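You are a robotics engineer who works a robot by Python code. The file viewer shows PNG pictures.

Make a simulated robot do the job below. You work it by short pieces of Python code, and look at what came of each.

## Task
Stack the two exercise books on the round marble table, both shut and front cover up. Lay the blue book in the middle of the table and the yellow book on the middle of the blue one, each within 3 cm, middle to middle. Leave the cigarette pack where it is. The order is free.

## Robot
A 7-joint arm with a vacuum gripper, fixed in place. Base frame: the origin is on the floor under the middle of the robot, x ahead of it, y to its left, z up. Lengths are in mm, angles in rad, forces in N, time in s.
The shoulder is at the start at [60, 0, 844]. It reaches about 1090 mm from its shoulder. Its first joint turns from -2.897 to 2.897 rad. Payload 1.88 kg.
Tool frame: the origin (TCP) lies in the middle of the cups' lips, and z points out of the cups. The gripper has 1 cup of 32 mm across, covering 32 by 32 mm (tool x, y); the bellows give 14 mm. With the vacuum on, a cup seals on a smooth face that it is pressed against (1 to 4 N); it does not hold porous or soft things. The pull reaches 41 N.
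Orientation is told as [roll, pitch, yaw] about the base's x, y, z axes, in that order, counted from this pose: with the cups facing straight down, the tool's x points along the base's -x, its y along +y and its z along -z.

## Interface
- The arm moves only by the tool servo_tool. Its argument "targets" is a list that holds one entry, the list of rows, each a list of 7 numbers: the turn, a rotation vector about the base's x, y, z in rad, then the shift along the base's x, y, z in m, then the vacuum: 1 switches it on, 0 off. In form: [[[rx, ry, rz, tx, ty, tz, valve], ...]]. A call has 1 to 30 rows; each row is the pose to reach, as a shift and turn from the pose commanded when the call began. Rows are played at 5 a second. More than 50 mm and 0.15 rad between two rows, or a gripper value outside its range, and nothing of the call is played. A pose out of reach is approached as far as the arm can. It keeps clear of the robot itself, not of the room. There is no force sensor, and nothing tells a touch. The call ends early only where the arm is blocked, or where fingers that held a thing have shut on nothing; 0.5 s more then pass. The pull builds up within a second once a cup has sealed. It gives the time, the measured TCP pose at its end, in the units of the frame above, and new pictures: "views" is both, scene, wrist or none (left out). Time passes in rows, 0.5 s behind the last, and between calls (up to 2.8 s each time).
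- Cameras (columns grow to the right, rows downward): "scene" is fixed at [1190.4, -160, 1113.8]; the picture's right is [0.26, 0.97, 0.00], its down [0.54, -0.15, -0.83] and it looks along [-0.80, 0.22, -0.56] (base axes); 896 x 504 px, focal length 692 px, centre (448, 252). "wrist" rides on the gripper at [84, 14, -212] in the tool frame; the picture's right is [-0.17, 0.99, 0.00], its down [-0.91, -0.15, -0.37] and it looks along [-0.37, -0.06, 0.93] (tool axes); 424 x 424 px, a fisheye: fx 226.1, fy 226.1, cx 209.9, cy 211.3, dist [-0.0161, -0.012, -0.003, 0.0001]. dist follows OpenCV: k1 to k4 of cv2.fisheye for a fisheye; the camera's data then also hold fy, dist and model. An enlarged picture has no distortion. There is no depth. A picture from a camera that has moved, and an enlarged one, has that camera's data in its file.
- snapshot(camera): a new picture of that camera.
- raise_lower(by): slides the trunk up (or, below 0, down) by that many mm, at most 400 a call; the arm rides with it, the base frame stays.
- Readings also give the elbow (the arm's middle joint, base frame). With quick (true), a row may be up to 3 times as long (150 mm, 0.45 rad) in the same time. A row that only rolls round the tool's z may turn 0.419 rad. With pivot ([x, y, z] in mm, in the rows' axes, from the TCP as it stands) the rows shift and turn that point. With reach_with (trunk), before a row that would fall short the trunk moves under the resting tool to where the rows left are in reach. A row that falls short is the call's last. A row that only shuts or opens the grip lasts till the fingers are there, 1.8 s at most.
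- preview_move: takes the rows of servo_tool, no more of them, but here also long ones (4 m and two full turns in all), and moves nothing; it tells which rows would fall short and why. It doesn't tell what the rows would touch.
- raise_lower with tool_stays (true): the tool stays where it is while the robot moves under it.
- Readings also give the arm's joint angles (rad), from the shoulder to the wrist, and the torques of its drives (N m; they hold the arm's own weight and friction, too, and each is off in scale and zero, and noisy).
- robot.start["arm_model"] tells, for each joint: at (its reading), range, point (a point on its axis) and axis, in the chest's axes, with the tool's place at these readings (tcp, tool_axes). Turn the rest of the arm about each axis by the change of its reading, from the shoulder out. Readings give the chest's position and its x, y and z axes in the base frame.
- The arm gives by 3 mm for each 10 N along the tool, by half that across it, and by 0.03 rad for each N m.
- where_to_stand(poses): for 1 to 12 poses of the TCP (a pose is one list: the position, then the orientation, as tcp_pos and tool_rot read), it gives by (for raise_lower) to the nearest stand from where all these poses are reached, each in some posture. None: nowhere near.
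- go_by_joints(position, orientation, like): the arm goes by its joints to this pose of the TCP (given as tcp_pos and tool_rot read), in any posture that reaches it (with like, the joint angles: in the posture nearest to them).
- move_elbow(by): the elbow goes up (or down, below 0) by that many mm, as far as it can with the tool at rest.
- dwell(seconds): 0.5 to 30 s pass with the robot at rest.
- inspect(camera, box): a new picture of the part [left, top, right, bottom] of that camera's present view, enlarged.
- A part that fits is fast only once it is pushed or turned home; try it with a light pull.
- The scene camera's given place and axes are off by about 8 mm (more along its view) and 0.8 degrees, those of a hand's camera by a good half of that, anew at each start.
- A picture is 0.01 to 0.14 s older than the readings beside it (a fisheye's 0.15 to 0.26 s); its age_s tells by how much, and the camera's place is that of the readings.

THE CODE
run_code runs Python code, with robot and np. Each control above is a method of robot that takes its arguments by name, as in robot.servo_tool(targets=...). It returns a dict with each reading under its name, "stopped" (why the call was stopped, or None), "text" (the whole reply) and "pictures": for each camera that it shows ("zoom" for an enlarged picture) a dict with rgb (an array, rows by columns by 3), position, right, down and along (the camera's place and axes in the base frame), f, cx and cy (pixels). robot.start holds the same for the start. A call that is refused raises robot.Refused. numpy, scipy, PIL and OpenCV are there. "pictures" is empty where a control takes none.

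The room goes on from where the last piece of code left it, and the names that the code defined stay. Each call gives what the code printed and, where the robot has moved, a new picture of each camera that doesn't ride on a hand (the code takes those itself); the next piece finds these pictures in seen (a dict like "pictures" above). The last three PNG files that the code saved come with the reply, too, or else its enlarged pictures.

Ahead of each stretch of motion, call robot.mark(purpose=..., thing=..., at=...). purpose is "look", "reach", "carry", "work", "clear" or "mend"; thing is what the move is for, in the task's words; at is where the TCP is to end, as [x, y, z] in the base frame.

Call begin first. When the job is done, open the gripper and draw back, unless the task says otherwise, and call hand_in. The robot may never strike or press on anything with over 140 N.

Request:
begin()

```text
The code runs in /workdir/runs/start0.
t: 0.0
tcp_pos: [446.4, -306.8, 725.2]
tool_rot: [-0.001, 0.001, 0.0]
joint angles: [0.672, 0.065, 0.45, 1.599, -0.332, 1.208, -1.004]
joint torques: [-0.64, -17.33, -14.91, -9.15, -0.15, 0.08, 0.1]
elbow: [171.5, -91.9, 1195.6]
trunk travel left (down, up): [-287.0, 303.0]
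chest position: [0.1, -0.3, 844.6]
chest axes: [[1.0, 0.0, -0.0003], [0.0, 1.0, 0.0001], [0.0003, -0.0001, 1.0]]
at 0 s; pictures: scene
```

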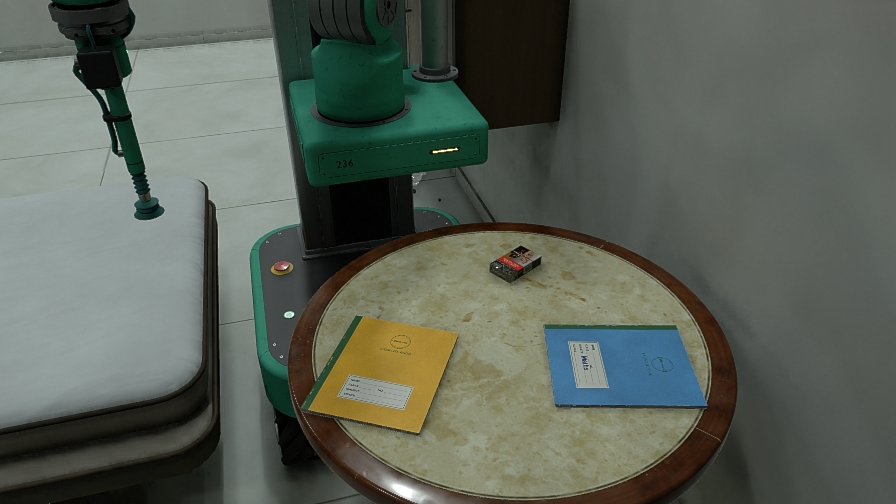

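```python
from PIL import Image
import cv2
s=robot.start
print(s.keys())
for k,v in s.items():
    if k not in('pictures',): print(k,v)
for k,p in s['pictures'].items():
    print(k,{a:b for a,b in p.items() if a!='rgb'})
sc=robot.snapshot(camera='scene')['pictures']['scene']
w=robot.snapshot(camera='wrist')['pictures']['wrist']
print({a:b for a,b in w.items() if a!='rgb'})
Image.fromarray(w['rgb']).resize((848,848),Image.LANCZOS).save('w.png')
zy=robot.inspect(camera='scene',box=[285,300,485,450])['pictures']['zoom']
zb=robot.inspect(camera='scene',box=[525,290,725,440])['pictures']['zoom']
print({a:b for a,b in zy.items() if a!='rgb'},zy['rgb'].shape)
Image.fromarray(zy['rgb']).save('zy.png');Image.fromarray(zb['rgb']).save('zb.png')
```

```text
dict_keys(['stopped', 'text', 't', 'tcp_pos', 'tool_rot', 'joint angles', 'joint torques', 'elbow', 'trunk travel left (down, up)', 'chest position', 'chest axes', 'pictures', 'arm_model'])
stopped None
text t: 0.0
tcp_pos: [446.4, -306.8, 725.2]
tool_rot: [-0.001, 0.001, 0.0]
joint angles: [0.672, 0.065, 0.45, 1.599, -0.332, 1.208, -1.004]
joint torques: [-0.64, -17.33, -14.91, -9.15, -0.15, 0.08, 0.1]
elbow: [171.5, -91.9, 1195.6]
trunk travel left (down, up): [-287.0, 303.0]
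chest position: [0.1, -0.3, 844.6]
chest axes: [[1.0, 0.0, -0.0003], [0.0, 1.0, 0.0001], [0.0003, -0.0001, 1.0]]
t 0.0
tcp_pos [446.4, -306.8, 725.2]
tool_rot [-0.001, 0.001, 0.0]
joint angles [0.672, 0.065, 0.45, 1.599, -0.332, 1.208, -1.004]
joint torques [-0.64, -17.33, -14.91, -9.15, -0.15, 0.08, 0.1]
elbow [171.5, -91.9, 1195.6]
trunk travel left (down, up) [-287.0, 303.0]
chest position [0.1, -0.3, 844.6]
chest axes [[1.0, 0.0, -0.0003], [0.0, 1.0, 0.0001], [0.0003, -0.0001, 1.0]]
arm_model {'at': [0.6723, 0.06475, 0.44942, 1.59959, -0.33161, 1.20707, -1.00391], 'range': [[-2.86234, 2.86234], [-1.46608, 2.05949], [-0.45379, 1.65806], [0.03491, 2.56563], [-2.86234, 2.86234], [-2.86234, 2.86234], [-3.00197, 3.00197]], 'point': [[59.8, 0.1, -172.4], [59.8, 0.1, 0.6], [69.8, -7.8, 198.5], [173.0, -90.0, 351.7], [270.9, -168.0, 322.3], [445.2, -306.7, 187.9], [445.2, -306.7, 117.9]], 'axis': [[0.0003, -0.0001, -1.0], [0.6227, 0.7824, 0.0001], [0.6227, 0.7824, 0.0001], [0.6227, 0.7824, 0.0001], [0.67, -0.5332, -0.5165], [0.731, 0.4646, -0.4997], [0.0006, 0.0, -1.0]], 'slides': [False, False, False, False, False, False, False], 'tcp': [445.4, -306.7, -118.1], 'tool_axes': [[-1.0, 0.0005, -0.0006], [0.0005, 1.0, 0.0], [0.0006, 0.0, -1.0]]}
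scene {'position': array([1190.4, -160. , 1113.8]), 'right': array([0.2609, 0.9654, 0.    ]), 'down': array([ 0.5391, -0.1457, -0.8296]), 'along': array([-0.8008,  0.2164, -0.5584]), 'f': 692.4, 'cx': 448.0, 'cy': 252.0, 'age_s': 0.098}
wrist {'position': array([ 362. , -292.2,  935.8]), 'right': array([ 0.1661,  0.9861, -0.    ]), 'down': array([ 0.9138, -0.1539,  0.3759]), 'along': array([ 0.3707, -0.0625, -0.9267]), 'f': 226.1, 'cx': 209.9, 'cy': 211.3, 'fy': 226.1, 'dist': array([-0.0161, -0.012 , -0.003 ,  0.0001]), 'model': 'fisheye', 'age_s': 0.251}
{'position': array([ 362. , -292.2,  935.8]), 'right': array([ 0.1661,  0.9861, -0.    ]), 'down': array([ 0.9138, -0.1539,  0.3759]), 'along': array([ 0.3707, -0.0625, -0.9267]), 'f': 226.1, 'cx': 209.9, 'cy': 211.3, 'fy': 226.1, 'dist': array([-0.0161, -0.012 , -0.003 ,  0.0001]), 'model': 'fisheye', 'age_s': 0.251}
{'position': array([1190.4, -160. , 1113.8]), 'right': array([0.2609, 0.9654, 0.    ]), 'down': array([ 0.5391, -0.1457, -0.8296]), 'along': array([-0.8008,  0.2164, -0.5584]), 'f': 2326.3, 'cx': 659.7, 'cy': -161.3, 'age_s': 0.098} (504, 896, 3)
at 0 s; pictures: w.png, zy.png, zb.png
```

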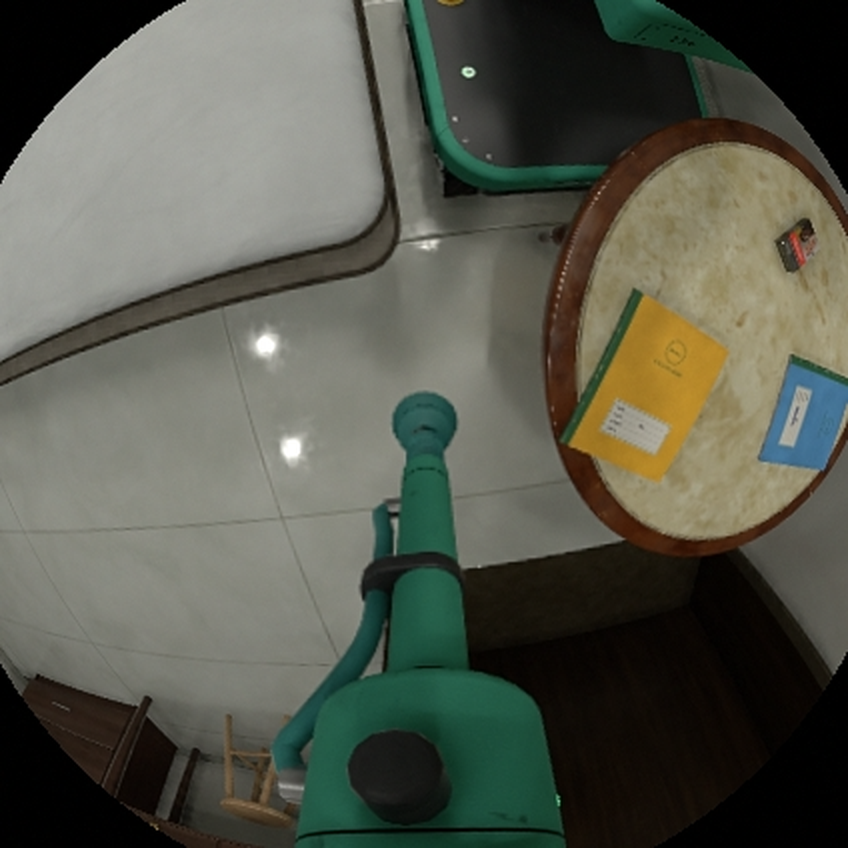

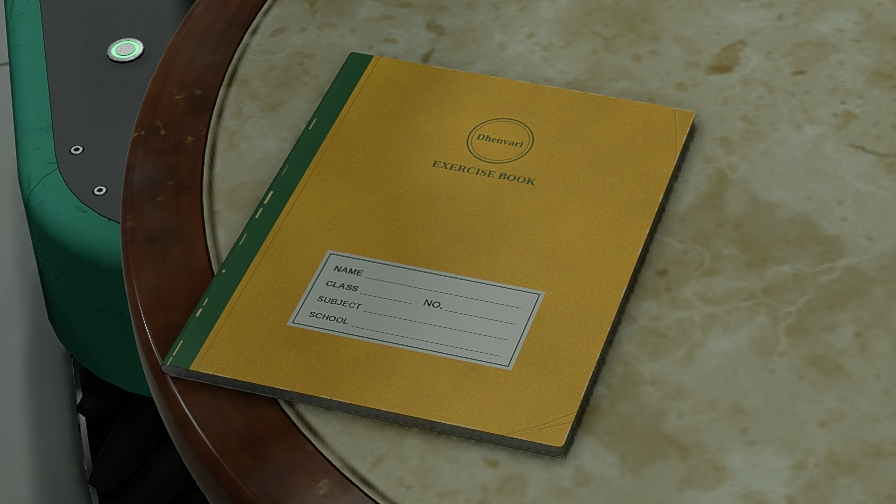

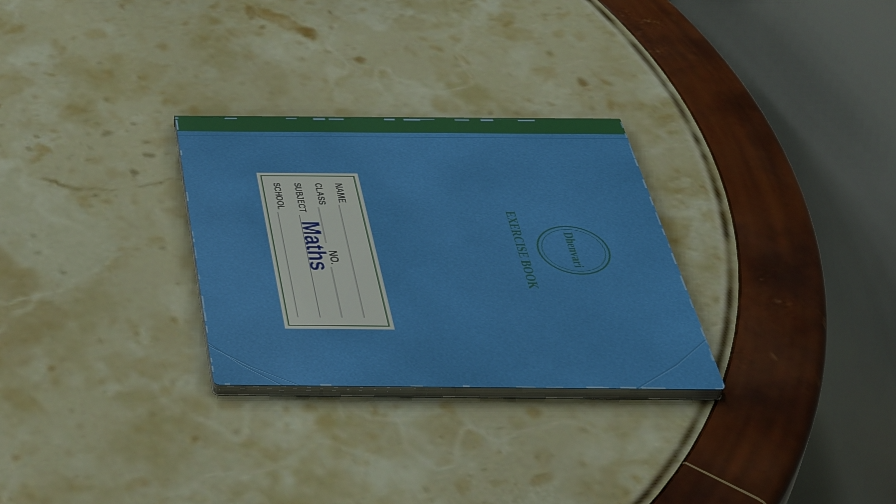

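```python
def zoom(cam,box,name=None):
    z=robot.inspect(camera=cam,box=box)['pictures']['zoom']
    if name: Image.fromarray(z['rgb']).save(name)
    return z
def info(z): print({a:b for a,b in z.items() if a!='rgb'},z['rgb'].shape)
z1=zoom('scene',[290,370,440,454],'z1.png');info(z1)
wy=zoom('wrist',[270,135,380,250],'wy.png');info(wy)
wb=zoom('wrist',[360,165,424,245],'wb.png');info(wb)
```

```text
{'position': array([1190.4, -160. , 1113.8]), 'right': array([0.2609, 0.9654, 0.    ]), 'down': array([ 0.5391, -0.1457, -0.8296]), 'along': array([-0.8008,  0.2164, -0.5584]), 'f': 4135.7, 'cx': 943.8, 'cy': -703.7, 'age_s': 0.098} (504, 896, 3)
{'position': array([ 362. , -292.2,  935.8]), 'right': array([ 0.1661,  0.9861, -0.    ]), 'down': array([ 0.9138, -0.1539,  0.3759]), 'along': array([ 0.3707, -0.0625, -0.9267]), 'f': 569.8, 'cx': -156.0, 'cy': 278.9, 'age_s': 0.251} (424, 424, 3)
{'position': array([ 362. , -292.2,  935.8]), 'right': array([ 0.1661,  0.9861, -0.    ]), 'down': array([ 0.9138, -0.1539,  0.3759]), 'along': array([ 0.3707, -0.0625, -0.9267]), 'f': 582.2, 'cx': -461.9, 'cy': 238.9, 'age_s': 0.251} (424, 424, 3)
at 0 s; pictures: z1.png, wy.png, wb.png
```

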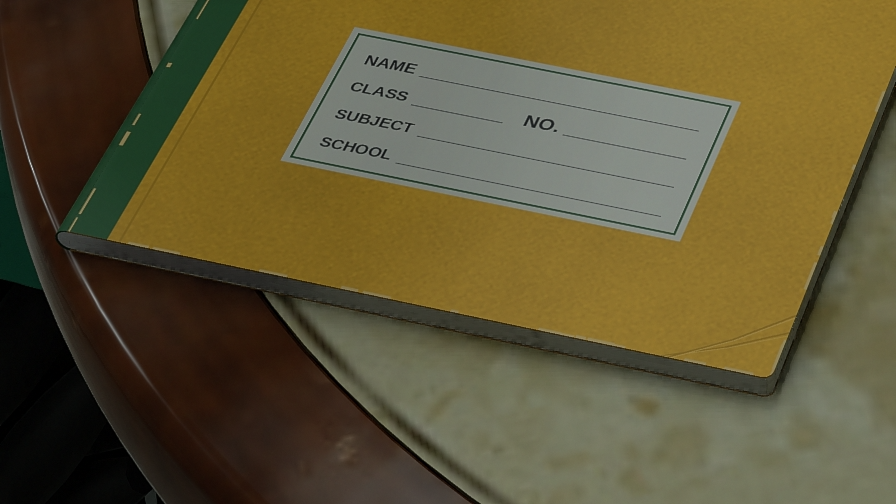

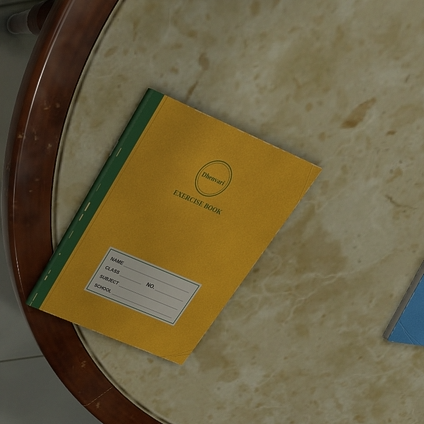

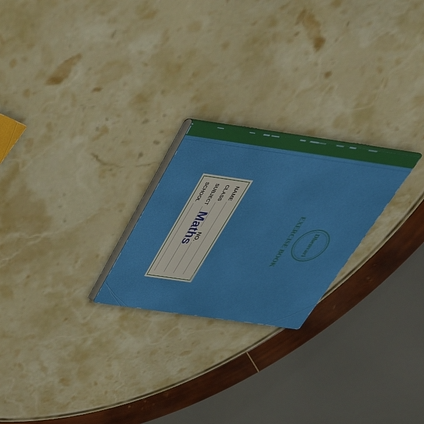

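```python
def ray(p,u,v):
    if p.get('model')=='fisheye':
        K=np.array([[p['f'],0,p['cx']],[0,p['fy'],p['cy']],[0,0,1]])
        x,y=cv2.fisheye.undistortPoints(np.array([[[u,v]]],float),K,np.array(p['dist']))[0,0]
    else:
        x=(u-p['cx'])/p['f'];y=(v-p['cy'])/p['f']
    d=p['along']+x*p['right']+y*p['down']
    return np.array(p['position'],float),d/np.linalg.norm(d)
def tri(*rs):
    A=np.zeros((3,3));b=np.zeros(3)
    for o,d in rs:
        M=np.eye(3)-np.outer(d,d);A+=M;b+=M@o
    X=np.linalg.solve(A,b)
    return X,[round(float(np.linalg.norm(np.cross(X-o,d))),1) for o,d in rs]
def onz(p,u,v,z):
    o,d=ray(p,u,v);return o+d*(z-o[2])/d[2]
def proj(p,X):
    d=np.array(X,float)-p['position']
    c=np.array([d@p['right'],d@p['down'],d@p['along']])
    if p.get('model')=='fisheye':
        r=np.hypot(c[0],c[1]);th=np.arctan2(r,c[2]);k=p['dist']
        td=th*(1+k[0]*th**2+k[1]*th**4+k[2]*th**6+k[3]*th**8)
        return np.array([p['cx']+p['f']*td*c[0]/r,p['cy']+p['fy']*td*c[1]/r])
    return np.array([p['cx']+p['f']*c[0]/c[2],p['cy']+p['f']*c[1]/c[2]])
np.set_printoptions(precision=1,suppress=True)
Ys=[(351,52),(695,111),(566,446),(161,365),(328,250),(545,291),(513,370),(287,325),(500,140)]
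Yw=[(149,88),(322,167),(185,364),(26,304),(109,247),(201,285),(175,326),(85,290),(213,178)]
Bs=[(174,115),(621,119),(725,388),(214,384),(256,172),(358,173),(395,330),(285,329),(573,251)]
Bw=[(190,119),(423,153),(300,329),(94,301),(203,173),(254,180),(191,283),(144,276),(311,245)]
for a,b,S,W in((zy,wy,Ys,Yw),(zb,wb,Bs,Bw)):
    P=[]
    for s_,w_ in zip(S,W):
        X,e=tri(ray(a,*s_),ray(b,*w_));P.append(X);print(X,e)
    P=np.array(P);print('sides',[np.linalg.norm(P[i]-P[(i+1)%4]).round(1) for i in range(4)],P[:4].mean(0))
print(proj(sc,s['tcp_pos']),proj(w,s['tcp_pos']))
zt=zoom('scene',[270,210,760,504],'zt.png');info(zt)
zc=zoom('scene',[80,160,230,244],'zc.png');info(zc);print(proj(zc,s['tcp_pos']))
wc=zoom('wrist',[177,177,247,247],'wc.png');info(wc);print(proj(wc,s['tcp_pos']))
```

```text
[426.4 -83.2 499.8] [4.7, 4.7]
[504.7  43.7 505.2] [5.1, 5.1]
[661.9 -46.8 505.3] [3.8, 3.8]
[ 584.7 -177.   499.6] [2.5, 2.5]
[ 544.  -110.7  501.9] [3.5, 3.5]
[588.4 -37.7 504.9] [3.6, 3.6]
[623.2 -56.9 504.9] [3.7, 3.7]
[ 578.7 -130.3  502.2] [3.7, 3.7]
[500.3 -35.1 503.4] [4.9, 4.9]
sides [np.float64(149.1), np.float64(181.4), np.float64(151.4), np.float64(184.0)] [544.4 -65.8 502.5]
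[519.4 159.3 507.3] [4.7, 4.7]
[572.5 330.1 511.3] [4.8, 4.8]
[715.2 286.2 513.7] [4.2, 4.2]
[663.1 117.3 508.9] [4.4, 4.4]
[562.7 176.3 509.6] [4.8, 4.8]
[574.3 214.3 510.5] [4.9, 4.9]
[657.3 189.3 511.1] [4.3, 4.3]
[645.4 151.9 509.7] [4.4, 4.4]
[637.1 272.1 511.8] [4.8, 4.8]
sides [np.float64(178.9), np.float64(149.3), np.float64(176.9), np.float64(149.8)] [617.6 223.2 510.3]
[150.3 201.2] [209.5 211.5]
{'position': array([1190.4, -160. , 1113.8]), 'right': array([0.3, 1. , 0. ]), 'down': array([ 0.5, -0.1, -0.8]), 'along': array([-0.8,  0.2, -0.6]), 'f': 1186.9, 'cx': 333.1, 'cy': 72.0, 'age_s': 0.098} (504, 896, 3)
{'position': array([1190.4, -160. , 1113.8]), 'right': array([0.3, 1. , 0. ]), 'down': array([ 0.5, -0.1, -0.8]), 'along': array([-0.8,  0.2, -0.6]), 'f': 4135.7, 'cx': 2198.2, 'cy': 550.7, 'age_s': 0.098} (504, 896, 3)
[419.9 247.2]
{'position': array([ 362. , -292.2,  935.8]), 'right': array([ 0.2,  1. , -0. ]), 'down': array([ 0.9, -0.2,  0.4]), 'along': array([ 0.4, -0.1, -0.9]), 'f': 1345.2, 'cx': 198.7, 'cy': 207.4, 'age_s': 0.251} (424, 424, 3)
[196.5 208.6]
at 0 s; pictures: zt.png, zc.png, wc.png
```

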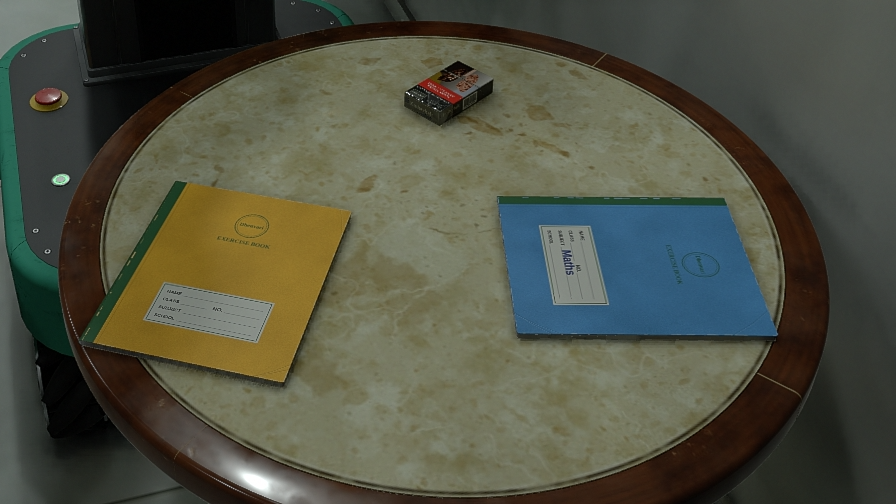

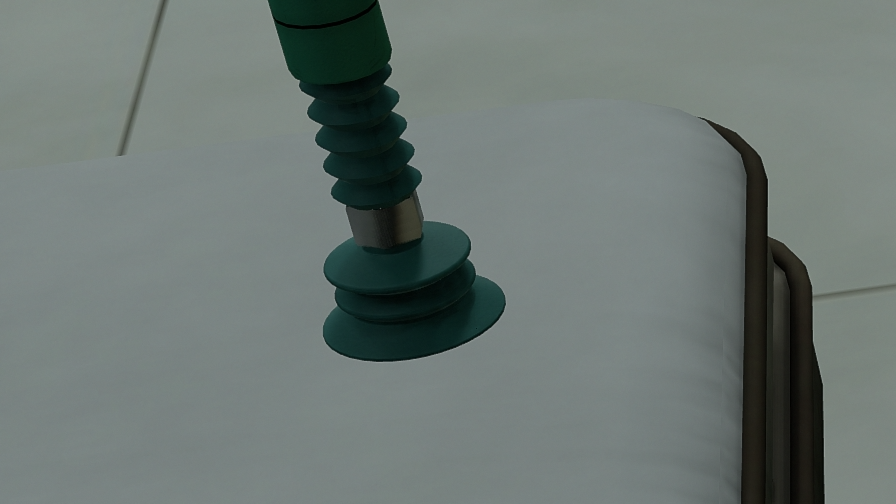

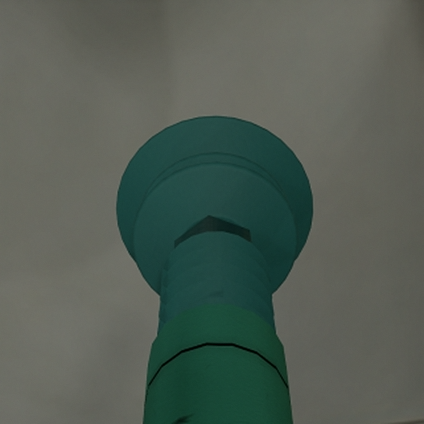

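```python
from scipy.spatial.transform import Rotation as Rot
from scipy.optimize import least_squares
R0=np.diag([-1.,1,-1])
def toolR(rpy): return Rot.from_euler('xyz',rpy).as_matrix()@R0
def camR(p):
    M=np.array([p['right'],p['down'],p['along']]).T
    U,_,Vt=np.linalg.svd(M);return U@Vt
def projN(p,X):
    c=(np.asarray(X,float)-p['position'])@camR(p)
    if p.get('model')=='fisheye':
        r=np.hypot(c[...,0],c[...,1]);th=np.arctan2(r,c[...,2]);k=p['dist']
        td=th*(1+k[0]*th**2+k[1]*th**4+k[2]*th**6+k[3]*th**8)
        return np.stack([p['cx']+p['f']*td*c[...,0]/r,p['cy']+p['fy']*td*c[...,1]/r],-1)
    return np.stack([p['cx']+p['f']*c[...,0]/c[...,2],p['cy']+p['f']*c[...,1]/c[...,2]],-1)
X0,X1,Y0,Y1=200,860,-220,440
def rect(p,z,res=1.0,ext=None):
    x0,x1,y0,y1=ext or (X0,X1,Y0,Y1)
    xs=np.arange(x0,x1,res);ys=np.arange(y0,y1,res)
    G=np.stack([*np.meshgrid(xs,ys,indexing='ij'),np.full((len(xs),len(ys)),float(z))],-1)
    uv=projN(p,G).astype(np.float32)
    return cv2.remap(p['rgb'],uv[...,0],uv[...,1],cv2.INTER_LINEAR)
wz=[zoom('wrist',b) for b in ([270,55,390,175],[270,160,390,280],[334,60,424,150],[334,130,424,220],[334,190,424,280])]
a=rect(zt,500);b=np.max([rect(q,500) for q in wz],0)
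Image.fromarray(np.hstack([a,b])).save('r.png')
Image.fromarray(np.vstack([np.hstack([q['rgb'] for q in wz[:3]]),np.hstack([q['rgb'] for q in wz[2:]])])).save('wz.png')
```

```text
at 0 s; pictures: r.png, wz.png
```

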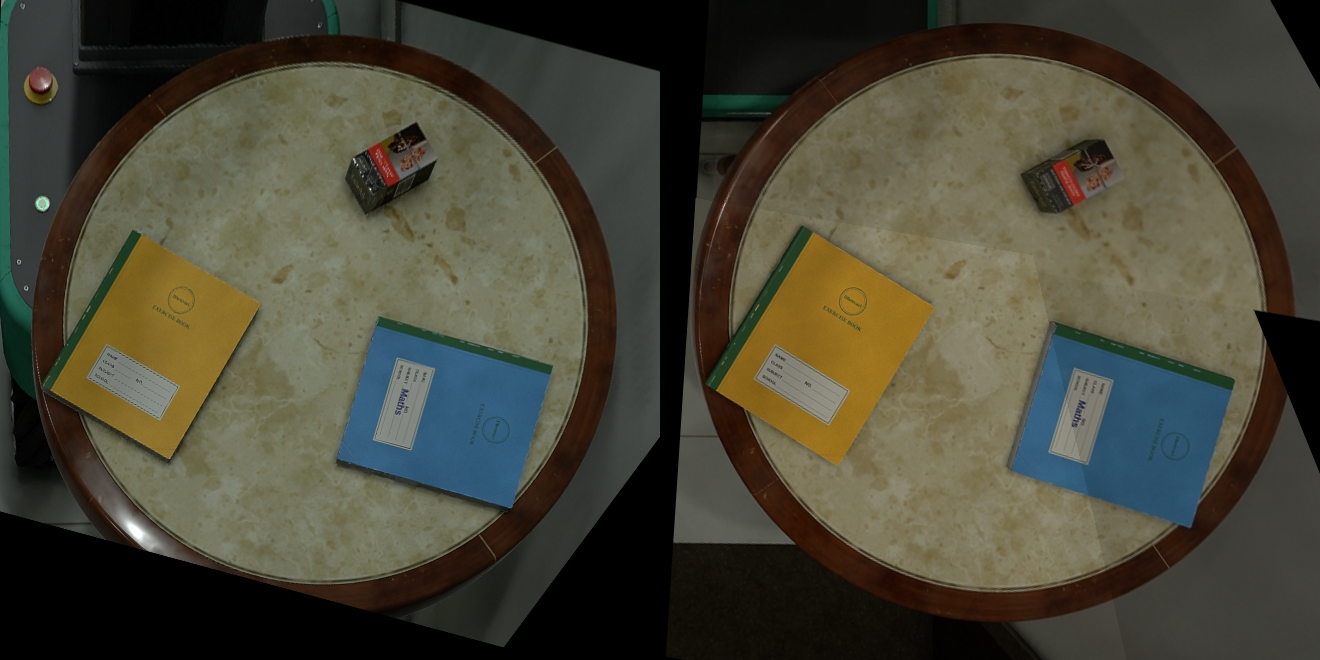

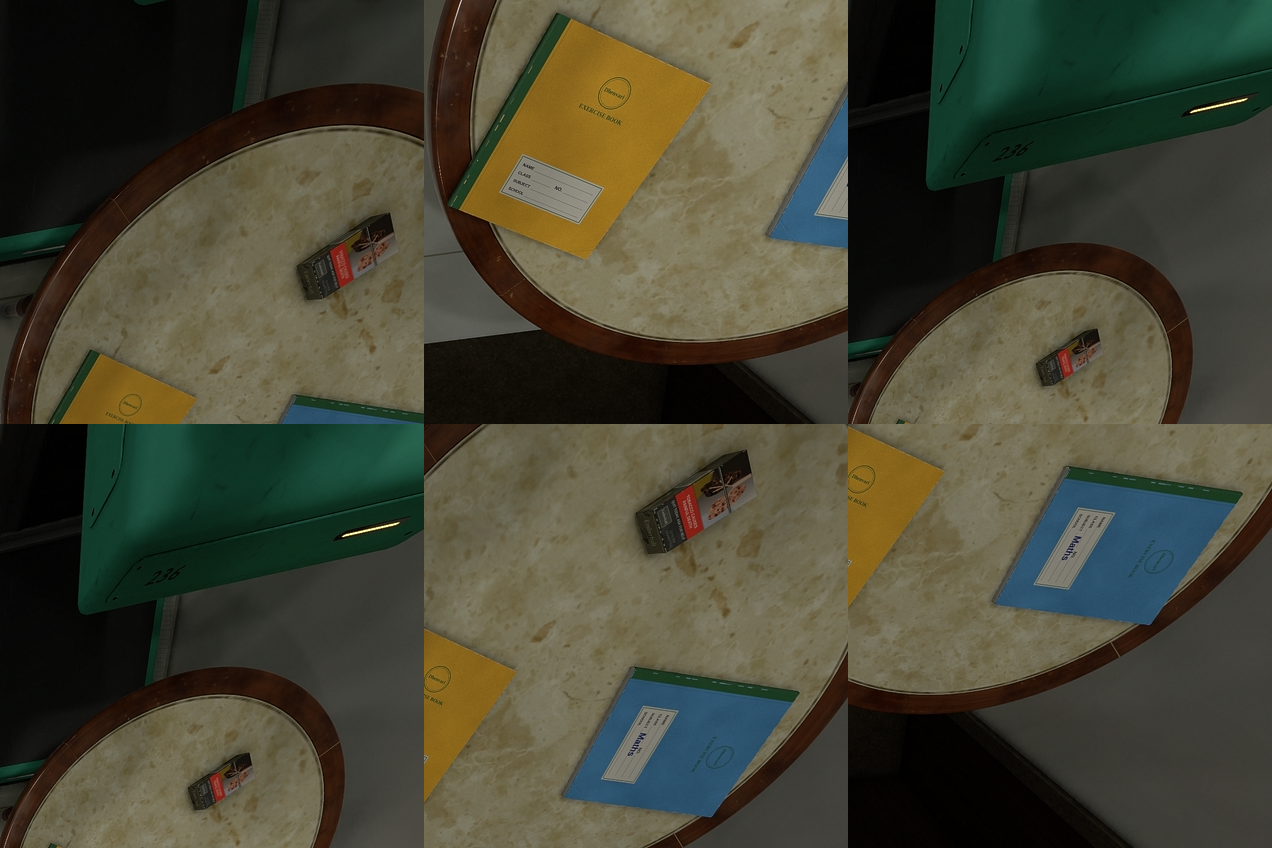

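```python
def corr(p,e):
    q=dict(p);R=camR(p)
    q['position']=np.array(p['position'])+R@e[:3]
    R2=R@Rot.from_rotvec(e[3:6]).as_matrix()
    q['right'],q['down'],q['along']=R2.T
    return q
def onzN(p,uv,z):
    uv=np.asarray(uv,float);R=camR(p)
    d=np.stack([(uv[...,0]-p['cx'])/p['f'],(uv[...,1]-p['cy'])/p['f'],np.ones(uv.shape[:-1])],-1)@R.T
    return p['position']+d*((z-p['position'][2])/d[...,2])[...,None]
# pairs: (scene pic, uv, wrist pic, uv, plane idx, sigma)
pairs=[(zy,np.array(Ys,float)[[1,2,4,5,6,7,8]],wy,np.array(Yw,float)[[1,2,4,5,6,7,8]],1,1.0),(zb,np.array(Bs,float)[2:],wb,np.array(Bw,float)[2:],2,1.0)]
cups=[(zc,'s',np.array(s['tcp_pos']),(414,316),6),(wc,'w',np.array(s['tcp_pos']),(215,207),4)]
def res(x):
    es,ew=x[:6],x[6:12];r=[es[:3]/[5,5,8],es[3:]/0.009,ew[:3]/3,ew[3:]/0.006]
    for a,ua,b,ub,k,sg in pairs:
        z=x[12]+(x[12+k] if k else 0)
        r.append(((onzN(corr(a,es),ua,z)-onzN(corr(b,ew),ub,z))[:,:2]/sg).ravel())
    for p,k,X,uv,sg in cups:
        r.append((projN(corr(p,es if k=='s' else ew),X)-uv)/sg)
    r.append((x[13:15]-5.5)/2)
    return np.concatenate(r)
x=np.zeros(15);x[12]=500;x[13:]=5.5
def solve():
    global x
    o=least_squares(res,x,loss='soft_l1',f_scale=2,x_scale=[1,1,1,.002,.002,.002]*2+[1,1,1]);x=o.x
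    sd=np.sqrt(np.diag(np.linalg.inv(o.jac.T@o.jac)))
    print('scene',x[:3],x[3:6]*1000,'wrist',x[6:9],x[9:12]*1000,'z',x[12:],sd[12:],'rms',np.sqrt(np.mean(o.fun**2)).round(2),len(o.fun))
solve()
def hp(im):
    g=cv2.cvtColor(im,cv2.COLOR_RGB2LAB).astype(np.float32)
    g=im[...,2].astype(np.float32)
    return cv2.GaussianBlur(g,(0,0),1.0)-cv2.GaussianBlur(g,(0,0),7)
def match(a,b,z,ok,step=25,h=16,sr=6,thr=0.75):
    ca,cb=corr(a,x[:6]),corr(b,x[6:12])
    ra,rb=rect(ca,z),rect(cb,z);A,B=hp(ra),hp(rb);ua=[];ub=[]
    for i in range(40,A.shape[0]-40,step):
        for j in range(40,A.shape[1]-40,step):
            if not ok(X0+i,Y0+j): continue
            m=h+sr+8
            if rb[i-m:i+m,j-m:j+m].max(-1).min()==0 or ra[i-m:i+m,j-m:j+m].max(-1).min()==0: continue
            c=cv2.matchTemplate(B[i-h-sr:i+h+sr+1,j-h-sr:j+h+sr+1],A[i-h:i+h+1,j-h:j+h+1],cv2.TM_CCOEFF_NORMED)
            k,l=np.unravel_index(c.argmax(),c.shape)
            if c.max()<thr or min(k,l)==0 or max(k,l)==2*sr: continue
            dk=.5*(c[k-1,l]-c[k+1,l])/(c[k-1,l]-2*c[k,l]+c[k+1,l]);dl=.5*(c[k,l-1]-c[k,l+1])/(c[k,l-1]-2*c[k,l]+c[k,l+1])
            ua.append(projN(ca,[X0+i,Y0+j,z]));ub.append(projN(cb,[X0+i+k+dk-sr,Y0+j+l+dl-sr,z]))
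    return np.array(ua),np.array(ub)
def polys():
    return onzN(corr(zy,x[:6]),Ys[:4],x[12]+x[13]),onzN(corr(zb,x[:6]),Bs[:4],x[12]+x[14])
PY,PB=polys()
def dpoly(P,a,b): return cv2.pointPolygonTest(P[:,:2].astype(np.float32),(float(a),float(b)),True)
def oktab(a,b): return np.hypot(a-520,b-112)<235 and dpoly(PY,a,b)<-32 and dpoly(PB,a,b)<-32 and np.hypot(a-370,b-180)>80
for q in (wz[0],wz[1],wz[3],wz[4]):
    ua,ub=match(zt,q,x[12],oktab);print(len(ua))
    if len(ua): pairs.append((zt,ua,q,ub,0,0.7))
solve()
PY,PB=polys()
for P in(PY,PB): print(P,[np.linalg.norm(P[i]-P[(i+1)%4]).round(1) for i in range(4)],P.mean(0))
a=rect(corr(zt,x[:6]),x[12]);b=np.max([rect(corr(q,x[6:12]),x[12]) for q in wz],0)
Image.fromarray(np.hstack([a,b])).save('r.png')
def circfit(im,c0,r0):
    g=im[...,1].astype(np.float32);pts=[]
    for t in np.arange(0,2*np.pi,0.03):
        rr=np.arange(r0-14,r0+14,.25)
        ii=c0[0]+rr*np.cos(t)-X0;jj=c0[1]+rr*np.sin(t)-Y0
        v=cv2.remap(g,jj[None].astype(np.float32),ii[None].astype(np.float32),cv2.INTER_LINEAR)[0]
        k=np.where(v>v[-8:].mean()+22)[0]
        if len(k): pts.append([c0[0]+rr[k[-1]]*np.cos(t),c0[1]+rr[k[-1]]*np.sin(t)])
    pts=np.array(pts)
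    o=least_squares(lambda c:np.hypot(*(pts-c[:2]).T)-c[2],[*c0,r0],loss='cauchy',f_scale=.7)
    return o.x,np.median(abs(o.fun)),len(pts)
for im in(a,b):
    c=circfit(im,(520,112),263)[0];print(circfit(im,c[:2],c[2]))
```

```text
scene [-0.5 -3.5 -1.3] [ 5.6  0.9 14.4] wrist [-1.   1.2  0.4] [ 4.9 -7.9 -6.1] z [503.2   5.1   5.9] [3.1 1.5 1.5] rms 0.56 46
56
41
73
40
scene [-2.7 -7.7 -6.6] [ 0.3  6.4 14.2] wrist [-2.4  2.1  2.1] [ 8.3 -2.3 -9.5] z [499.8   5.7   5.7] [2.3 0.3 0.3] rms 0.27 466
[[ 422.7  -84.3  505.4]
 [ 499.7   43.4  505.4]
 [ 655.3  -49.2  505.4]
 [ 578.5 -179.1  505.4]] [np.float64(149.2), np.float64(181.1), np.float64(151.0), np.float64(182.4)] [539.  -67.3 505.4]
[[515.2 161.4 505.5]
 [569.3 335.7 505.5]
 [711.1 291.7 505.5]
 [658.1 117.8 505.5]] [np.float64(182.6), np.float64(148.5), np.float64(181.8), np.float64(149.5)] [613.4 226.6 505.5]
(array([514.1, 109.8, 266. ]), np.float64(0.25935788934052084), 200)
(array([514.6, 109.4, 266. ]), np.float64(0.25209443553421806), 208)
at 0 s; pictures: r.png
```

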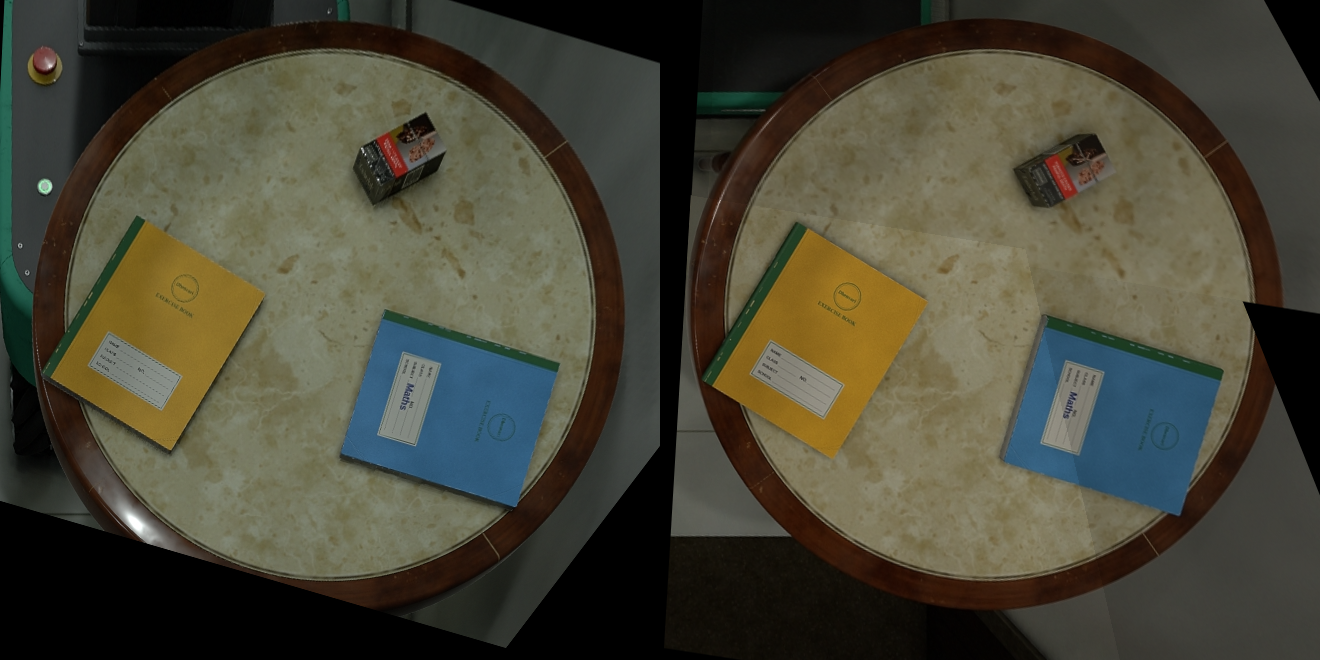

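```python
C=np.array([514.3,109.6])
print('wall foot',onzN(corr(sc,x[:6]),[(461,170),(496,221)],0))
cmdP=np.array(s['tcp_pos'],float);cmdR=Rot.identity()
def mkrows(poses,valve):
    vs=valve if hasattr(valve,'__len__') else [valve]*len(poses)
    return [[*map(float,(R*cmdR.inv()).as_rotvec()),*map(float,(np.array(P)-cmdP)/1000),int(v)] for (P,R),v in zip(poses,vs)]
def play(poses,valve,views='none'):
    global cmdP,cmdR,last
    last=robot.servo_tool(targets=[mkrows(poses,valve)],views=views)
    cmdP,cmdR=np.array(poses[-1][0],float),poses[-1][1]
    print(last['text']);print('stopped',last['stopped'],'cmd',cmdP)
    return last
def sample(f,vmax=42,wmax=0.12,ramp=3,nmin=3):
    ss=np.linspace(0,1,401);Q=[f(t) for t in ss]
    d=[max(np.linalg.norm(Q[i+1][0]-Q[i][0])/vmax,(Q[i+1][1]*Q[i][1].inv()).magnitude()/wmax)+1e-9 for i in range(400)]
    L=np.r_[0,np.cumsum(d)];n=nmin
    while True:
        v=np.array([min(1,(i+.6)/ramp,(n-i-.4)/ramp) for i in range(n)])
        if v.sum()>=L[-1]: break
        n+=1
    return [f(t) for t in np.interp(np.cumsum(v)/v.sum()*L[-1],L,ss)]
def bez(pts,t):
    p=[np.array(q,float) for q in pts]
    while len(p)>1: p=[(1-t)*a+t*b for a,b in zip(p,p[1:])]
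    return p[0]
def sm(t): t=np.clip(t,0,1);return t*t*(3-2*t)
def Rz(a): return Rot.from_euler('z',a)
fb=(PB[2]+PB[3]-PB[0]-PB[1])[:2];fb/=np.linalg.norm(fb);phiB=np.arctan2(fb[1],fb[0])
cB=PB.mean(0)[:2];gB=cB-35*fb
print(np.degrees(phiB),gB)
P0=cmdP.copy()
poses=sample(lambda t:(bez([P0,[gB[0]-10,gB[1]-40,640],[*gB,545]],t),Rz(phiB*sm(t))),vmax=46)
print(len(poses),robot.preview_move(targets=[mkrows(poses,0)])['text'])
robot.mark(purpose='reach',thing='blue book',at=[float(gB[0]),float(gB[1]),503])
play(poses,0)
w2=robot.snapshot(camera='wrist')['pictures']['wrist']
Image.fromarray(w2['rgb']).resize((848,848),Image.LANCZOS).save('w.png')
T2=np.array(last['tcp_pos']);u=projN(corr(sc,x[:6]),T2)
zc2=zoom('scene',[int(u[0])-75,int(u[1])-50,int(u[0])+75,int(u[1])+34],'zc.png');print(projN(corr(zc2,x[:6]),T2))
```

```text
wall foot [[-903.8  471.2    0. ]
 [-542.   475.9    0. ]]
-17.09591983309864 [580.  236.9]
16 every row is in reach
t: 3.7
tcp_pos: [578.8, 237.5, 544.3]
tool_rot: [-0.003, -0.002, -0.296]
joint angles: [-0.429, 0.422, 0.607, 1.323, -0.243, 0.918, 0.485]
joint torques: [-1.22, -24.06, -16.38, -7.94, -0.03, 0.15, 0.2]
elbow: [306.9, 112.0, 1093.5]
joints allow a turn about the tool's z of: [2.443, -3.491]
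trunk travel left (down, up): [-287.0, 303.0]
chest position: [0.3, 1.4, 842.9]
chest axes: [[1.0, 0.0001, -0.0007], [-0.0001, 1.0, -0.0008], [0.0007, 0.0008, 1.0]]
stopped None cmd [580.  236.9 545. ]
[452.1 304.4]
at 4 s; pictures: scene, w.png, zc.png
```

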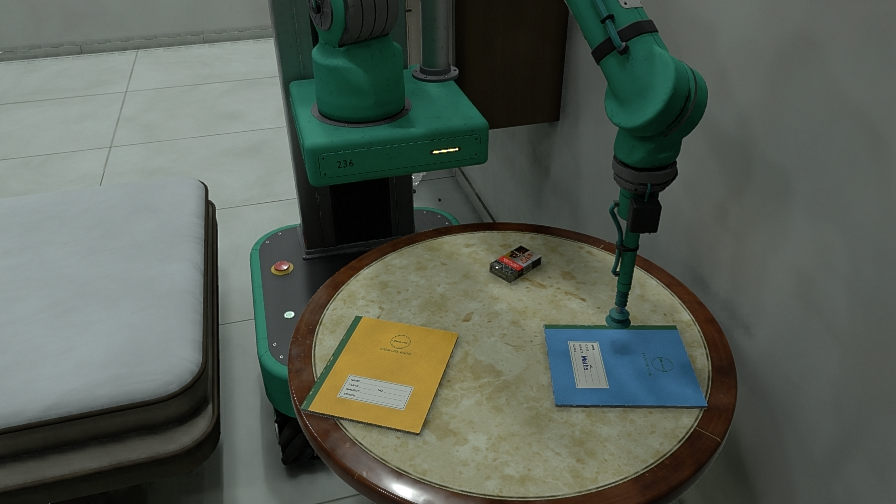

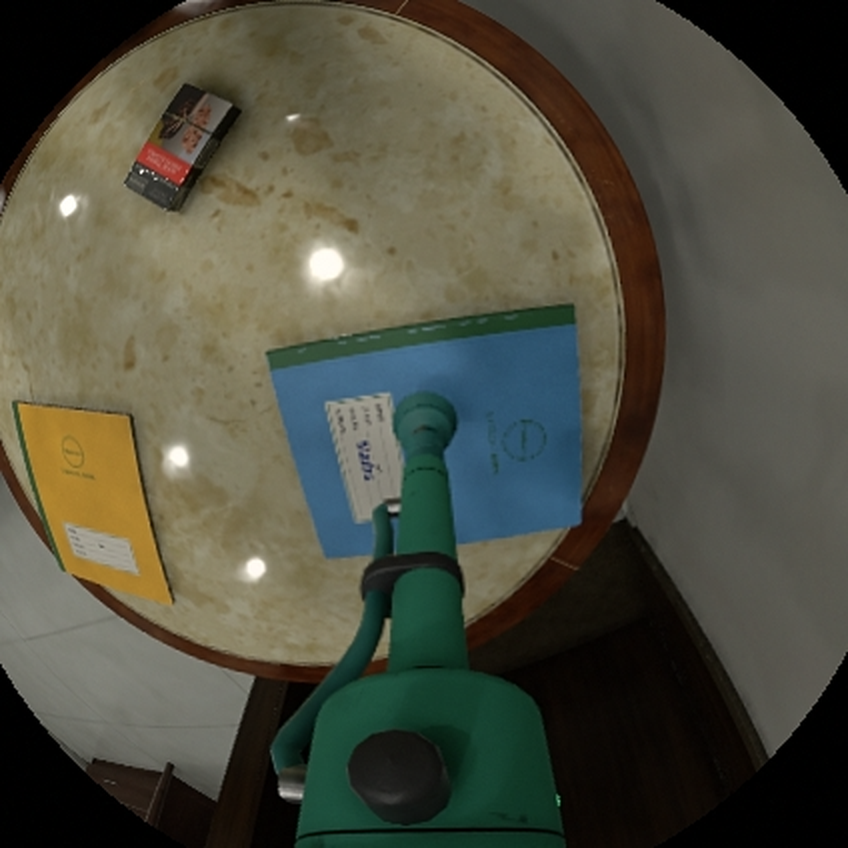

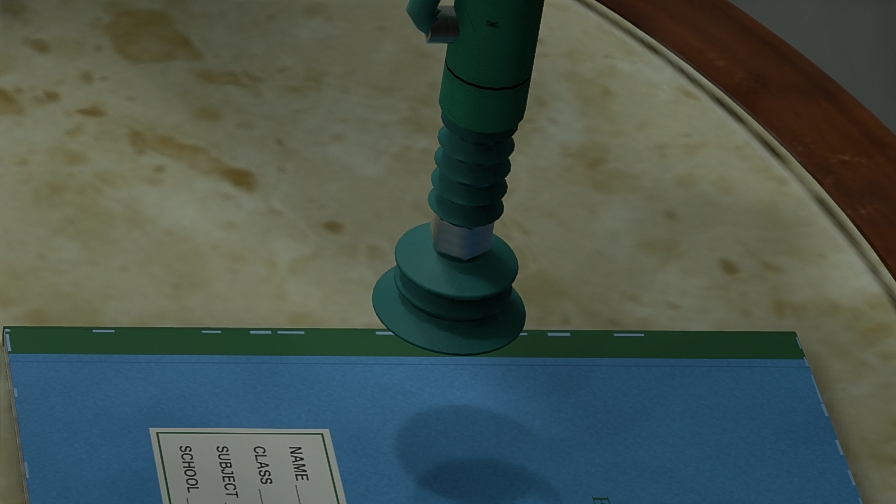

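```python
cups.append((zc2,'s',T2,(449,305),6))
wz2=[zoom('wrist',b) for b in ([100,40,300,200],[40,130,180,300],[110,130,310,300])]
for q in wz2[:2]:
    ua,ub=match(zt,q,x[12],oktab);print(len(ua))
    if len(ua): pairs.append((zt,ua,q,ub,0,1.0))
solve()
PY,PB=polys()
for P in(PY,PB): print(P,[np.linalg.norm(P[i]-P[(i+1)%4]).round(1) for i in range(4)],P.mean(0))
a=rect(corr(zt,x[:6]),x[12]);c=circfit(a,C,266);print(c)
b=rect(corr(w2,x[6:12]),x[12])
Image.fromarray(np.hstack([a,b])).save('r.png')
```

```text
24
25
scene [ -0.3  -8.  -10. ] [-0.1  5.2 12.9] wrist [-3.   2.1  1.5] [  8.5  -1.  -11.3] z [498.5   5.7   5.7] [0.9 0.3 0.3] rms 0.26 566
[[ 422.1  -83.5  504.2]
 [ 499.3   45.   504.2]
 [ 655.8  -47.8  504.2]
 [ 578.8 -178.5  504.2]] [np.float64(149.9), np.float64(182.0), np.float64(151.7), np.float64(183.3)] [539.  -66.2 504.2]
[[514.6 163.6 504.2]
 [568.6 339.  504.2]
 [711.2 295.  504.2]
 [658.3 120.1 504.2]] [np.float64(183.5), np.float64(149.2), np.float64(182.8), np.float64(150.2)] [613.2 229.5 504.2]
(array([513.6, 111.9, 267.4]), np.float64(0.1981800532860234), 199)
at 4 s; pictures: r.png
```

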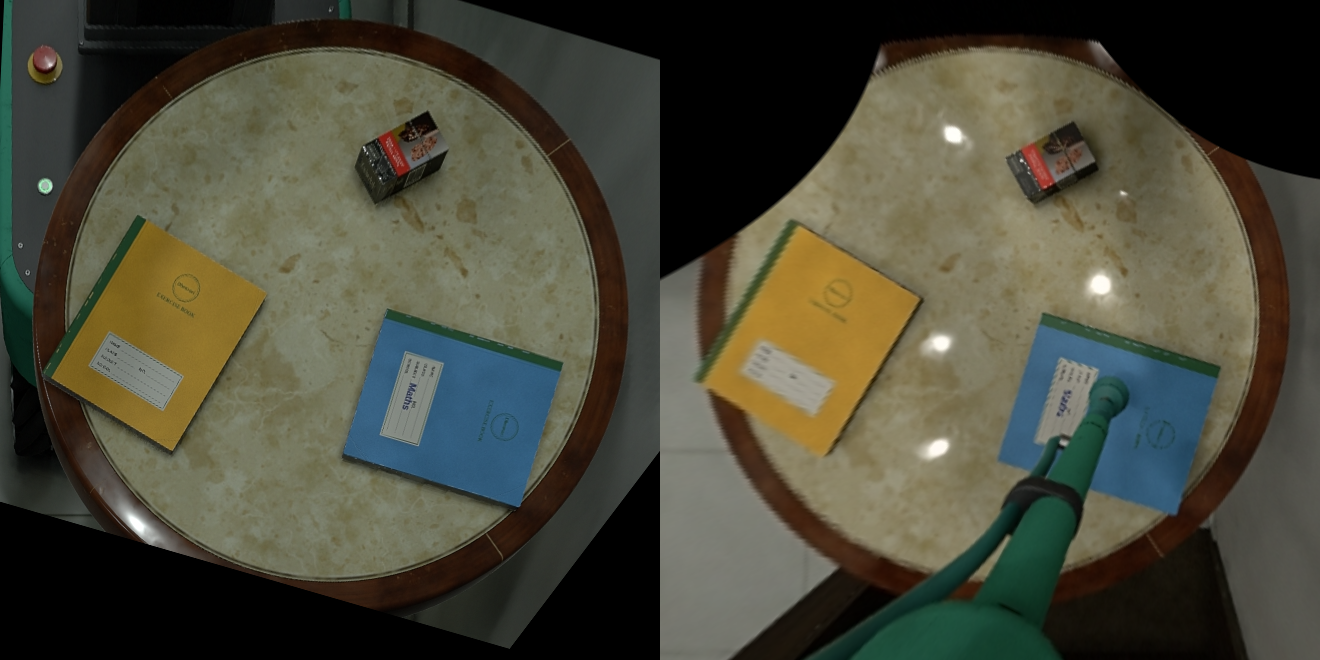

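```python
C=c[0][:2].copy();ZT=x[12];ZB=ZT+5.7
cB=PB.mean(0)[:2];gB=cB-35*fb+[1.2,0]
R=Rz(phiB)
poses=[(np.r_[gB,z],R) for z in (533,518,508,502,499.5,499.5,499.5)]
play(poses,[0,0,0,1,1,1,1])
zg=zoom('scene',[525,290,725,420],'zg.png');print(projN(corr(zg,x[:6]),[*last['tcp_pos'][:2],ZB]))
```

```text
t: 5.2
tcp_pos: [582.1, 239.8, 501.4]
tool_rot: [0.001, -0.004, -0.3]
joint angles: [-0.433, 0.492, 0.637, 1.288, -0.222, 0.84, 0.513]
joint torques: [-0.71, 1.41, 4.31, 4.18, 0.06, 0.23, 0.18]
elbow: [323.1, 124.1, 1068.2]
joints allow a turn about the tool's z of: [2.443, -3.491]
trunk travel left (down, up): [-287.0, 303.0]
chest position: [-0.8, 0.5, 843.9]
chest axes: [[1.0, -0.0001, 0.0007], [0.0001, 1.0, -0.0003], [-0.0007, 0.0003, 1.0]]
stopped None cmd [580.9 239.7 499.5]
[412.6 214.1]
at 5 s; pictures: scene, zg.png
```

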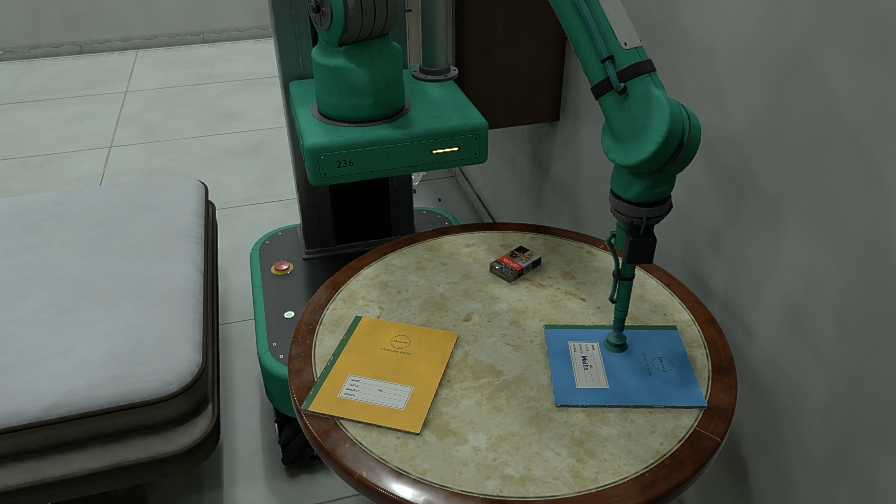

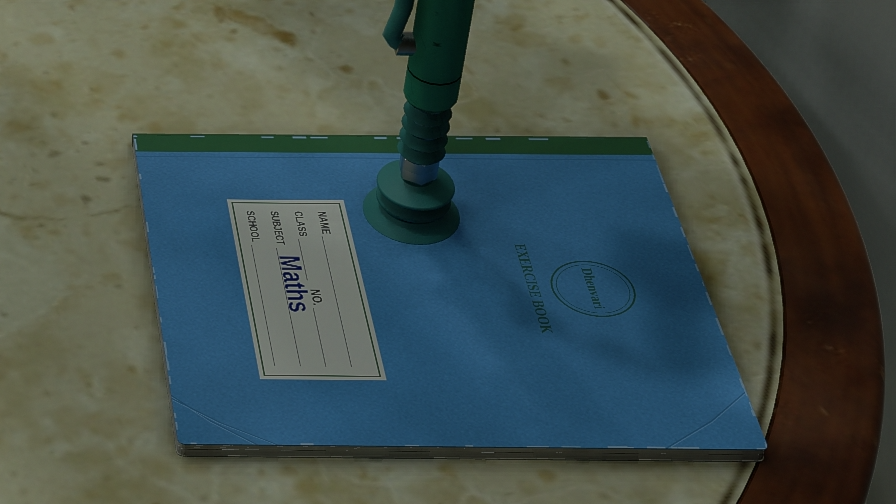

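```python
TgB=np.array(last['tcp_pos'])
robot.mark(purpose='carry',thing='blue book',at=[503.,94.,504.])
play([(np.r_[gB,z],R) for z in (504,510,516)],1)
zg=zoom('scene',[525,290,725,420],'zg.png')
wg=zoom('wrist',[100,120,320,300],'wg.png')
```

```text
t: 6.3
tcp_pos: [579.8, 239.3, 515.6]
tool_rot: [0.003, -0.002, -0.3]
joint angles: [-0.431, 0.468, 0.628, 1.3, -0.225, 0.862, 0.503]
joint torques: [-0.15, 0.06, 2.43, 2.99, -0.08, 0.08, 0.13]
elbow: [318.0, 118.1, 1076.5]
joints allow a turn about the tool's z of: [2.443, -3.491]
trunk travel left (down, up): [-287.0, 303.0]
chest position: [-0.6, 0.6, 843.9]
chest axes: [[1.0, 0.0, 0.0005], [0.0, 1.0, -0.0004], [-0.0005, 0.0004, 1.0]]
stopped None cmd [580.9 239.7 516. ]
at 6 s; pictures: scene, zg.png, wg.png
```

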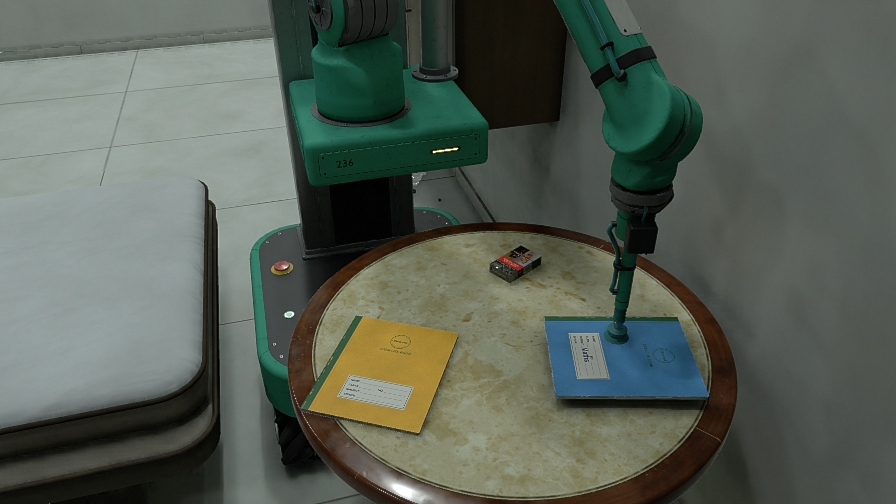

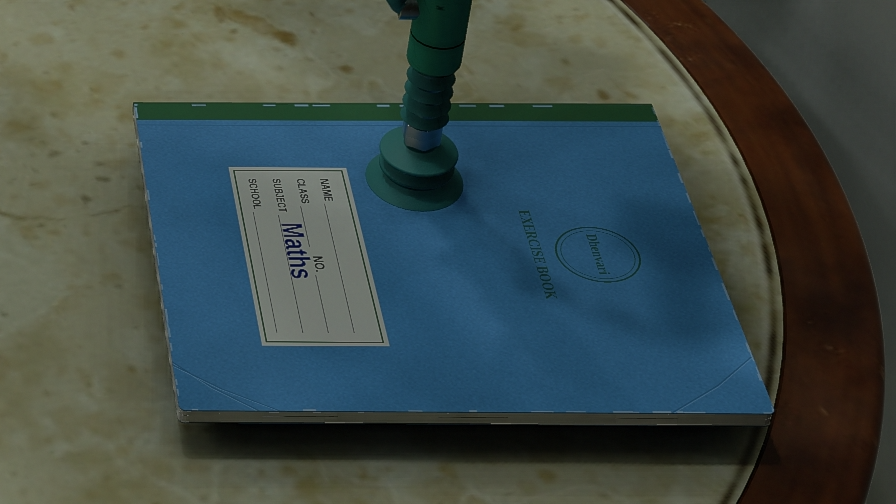

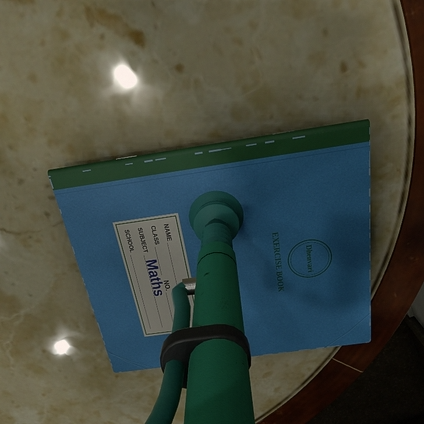

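```python
Tn=np.array(last['tcp_pos'])
for z in (516,517,518): print(z,onzN(corr(zg,x[:6]),[(133,102),(652,104),(774,413),(178,409)],z).mean(0)-Tn)
offB=Rz(-phiB).apply(np.r_[cB-TgB[:2],0]);print(offB)
phiT=np.radians(68);cT=C+11*np.array([np.cos(phiT),np.sin(phiT)])
gT=cT-Rz(phiT).apply(offB)[:2];print(cT,gT)
def outline(c,phi):
    k=np.array([[-75,-91.5],[-75,91.5],[75,91.5],[75,-91.5],[-75,-91.5]])
    p=np.vstack([np.linspace(k[i],k[i+1],100) for i in range(4)])
    return c+p@Rz(phi).as_matrix()[:2,:2].T
pack=np.array([[403,155],[363,226],[315,198],[355,127]],float)
P0=cmdP.copy()
def f(t):
    xy=P0[:2]+(gT-P0[:2])*sm(t)
    return np.r_[xy,bez([[516],[556],[560],[514]],t)],Rz(phiB+(phiT-phiB)*sm(t/0.9))
poses=sample(f,vmax=22,wmax=0.125)+[(np.r_[gT,z],Rz(phiT)) for z in (509,505,502.5)]
for P,Rr in poses:
    o=outline((P+Rr.apply(offB))[:2],Rr.as_rotvec()[2])
    print(P,round(np.degrees(Rr.as_rotvec()[2])),round(-max(dpoly(PY,*q) for q in o),1),round(-max(dpoly(pack,*q) for q in o),1))
print(robot.preview_move(targets=[mkrows(poses,1)])['text'])
```

```text
516 [30.1 -8.8  0.4]
517 [31.1 -9.4  1.4]
518 [ 32.1 -10.1   2.4]
[32.7 -0.8  0. ]
[517.8 122.1] [504.8  92. ]
[580.6 239.2 520.3] -17 117.1 110.9
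[578.  234.2 528.5] -13 109.9 112.9
[573.5 225.4 535. ] -7 96.3 118.3
[568.2 215.2 539.6] 0 82.3 122.9
[562.9 204.8 542.7] 7 71.1 122.5
[557.5 194.3 544.9] 14 62.8 117.1
[552.  183.6 546.3] 21 55.8 107.0
[546.4 172.7 547.1] 28 49.9 92.5
[540.7 161.6 547.2] 35 45.1 72.0
[534.8 150.2 546.7] 42 41.0 51.1
[528.7 138.3 545.3] 49 37.5 31.1
[522.2 125.7 542.8] 56 34.0 24.7
[514.8 111.5 537.8] 63 24.1 28.7
[507.7  97.6 528.1] 68 9.6 27.8
[505.   92.4 518.3] 68 3.9 27.3
[504.8  92.  514. ] 68 3.4 27.3
[504.8  92.  509. ] 68 3.4 27.3
[504.8  92.  505. ] 68 3.4 27.3
[504.8  92.  502.5] 68 3.4 27.3
every row is in reach
at 6 s; pictures: scene
```

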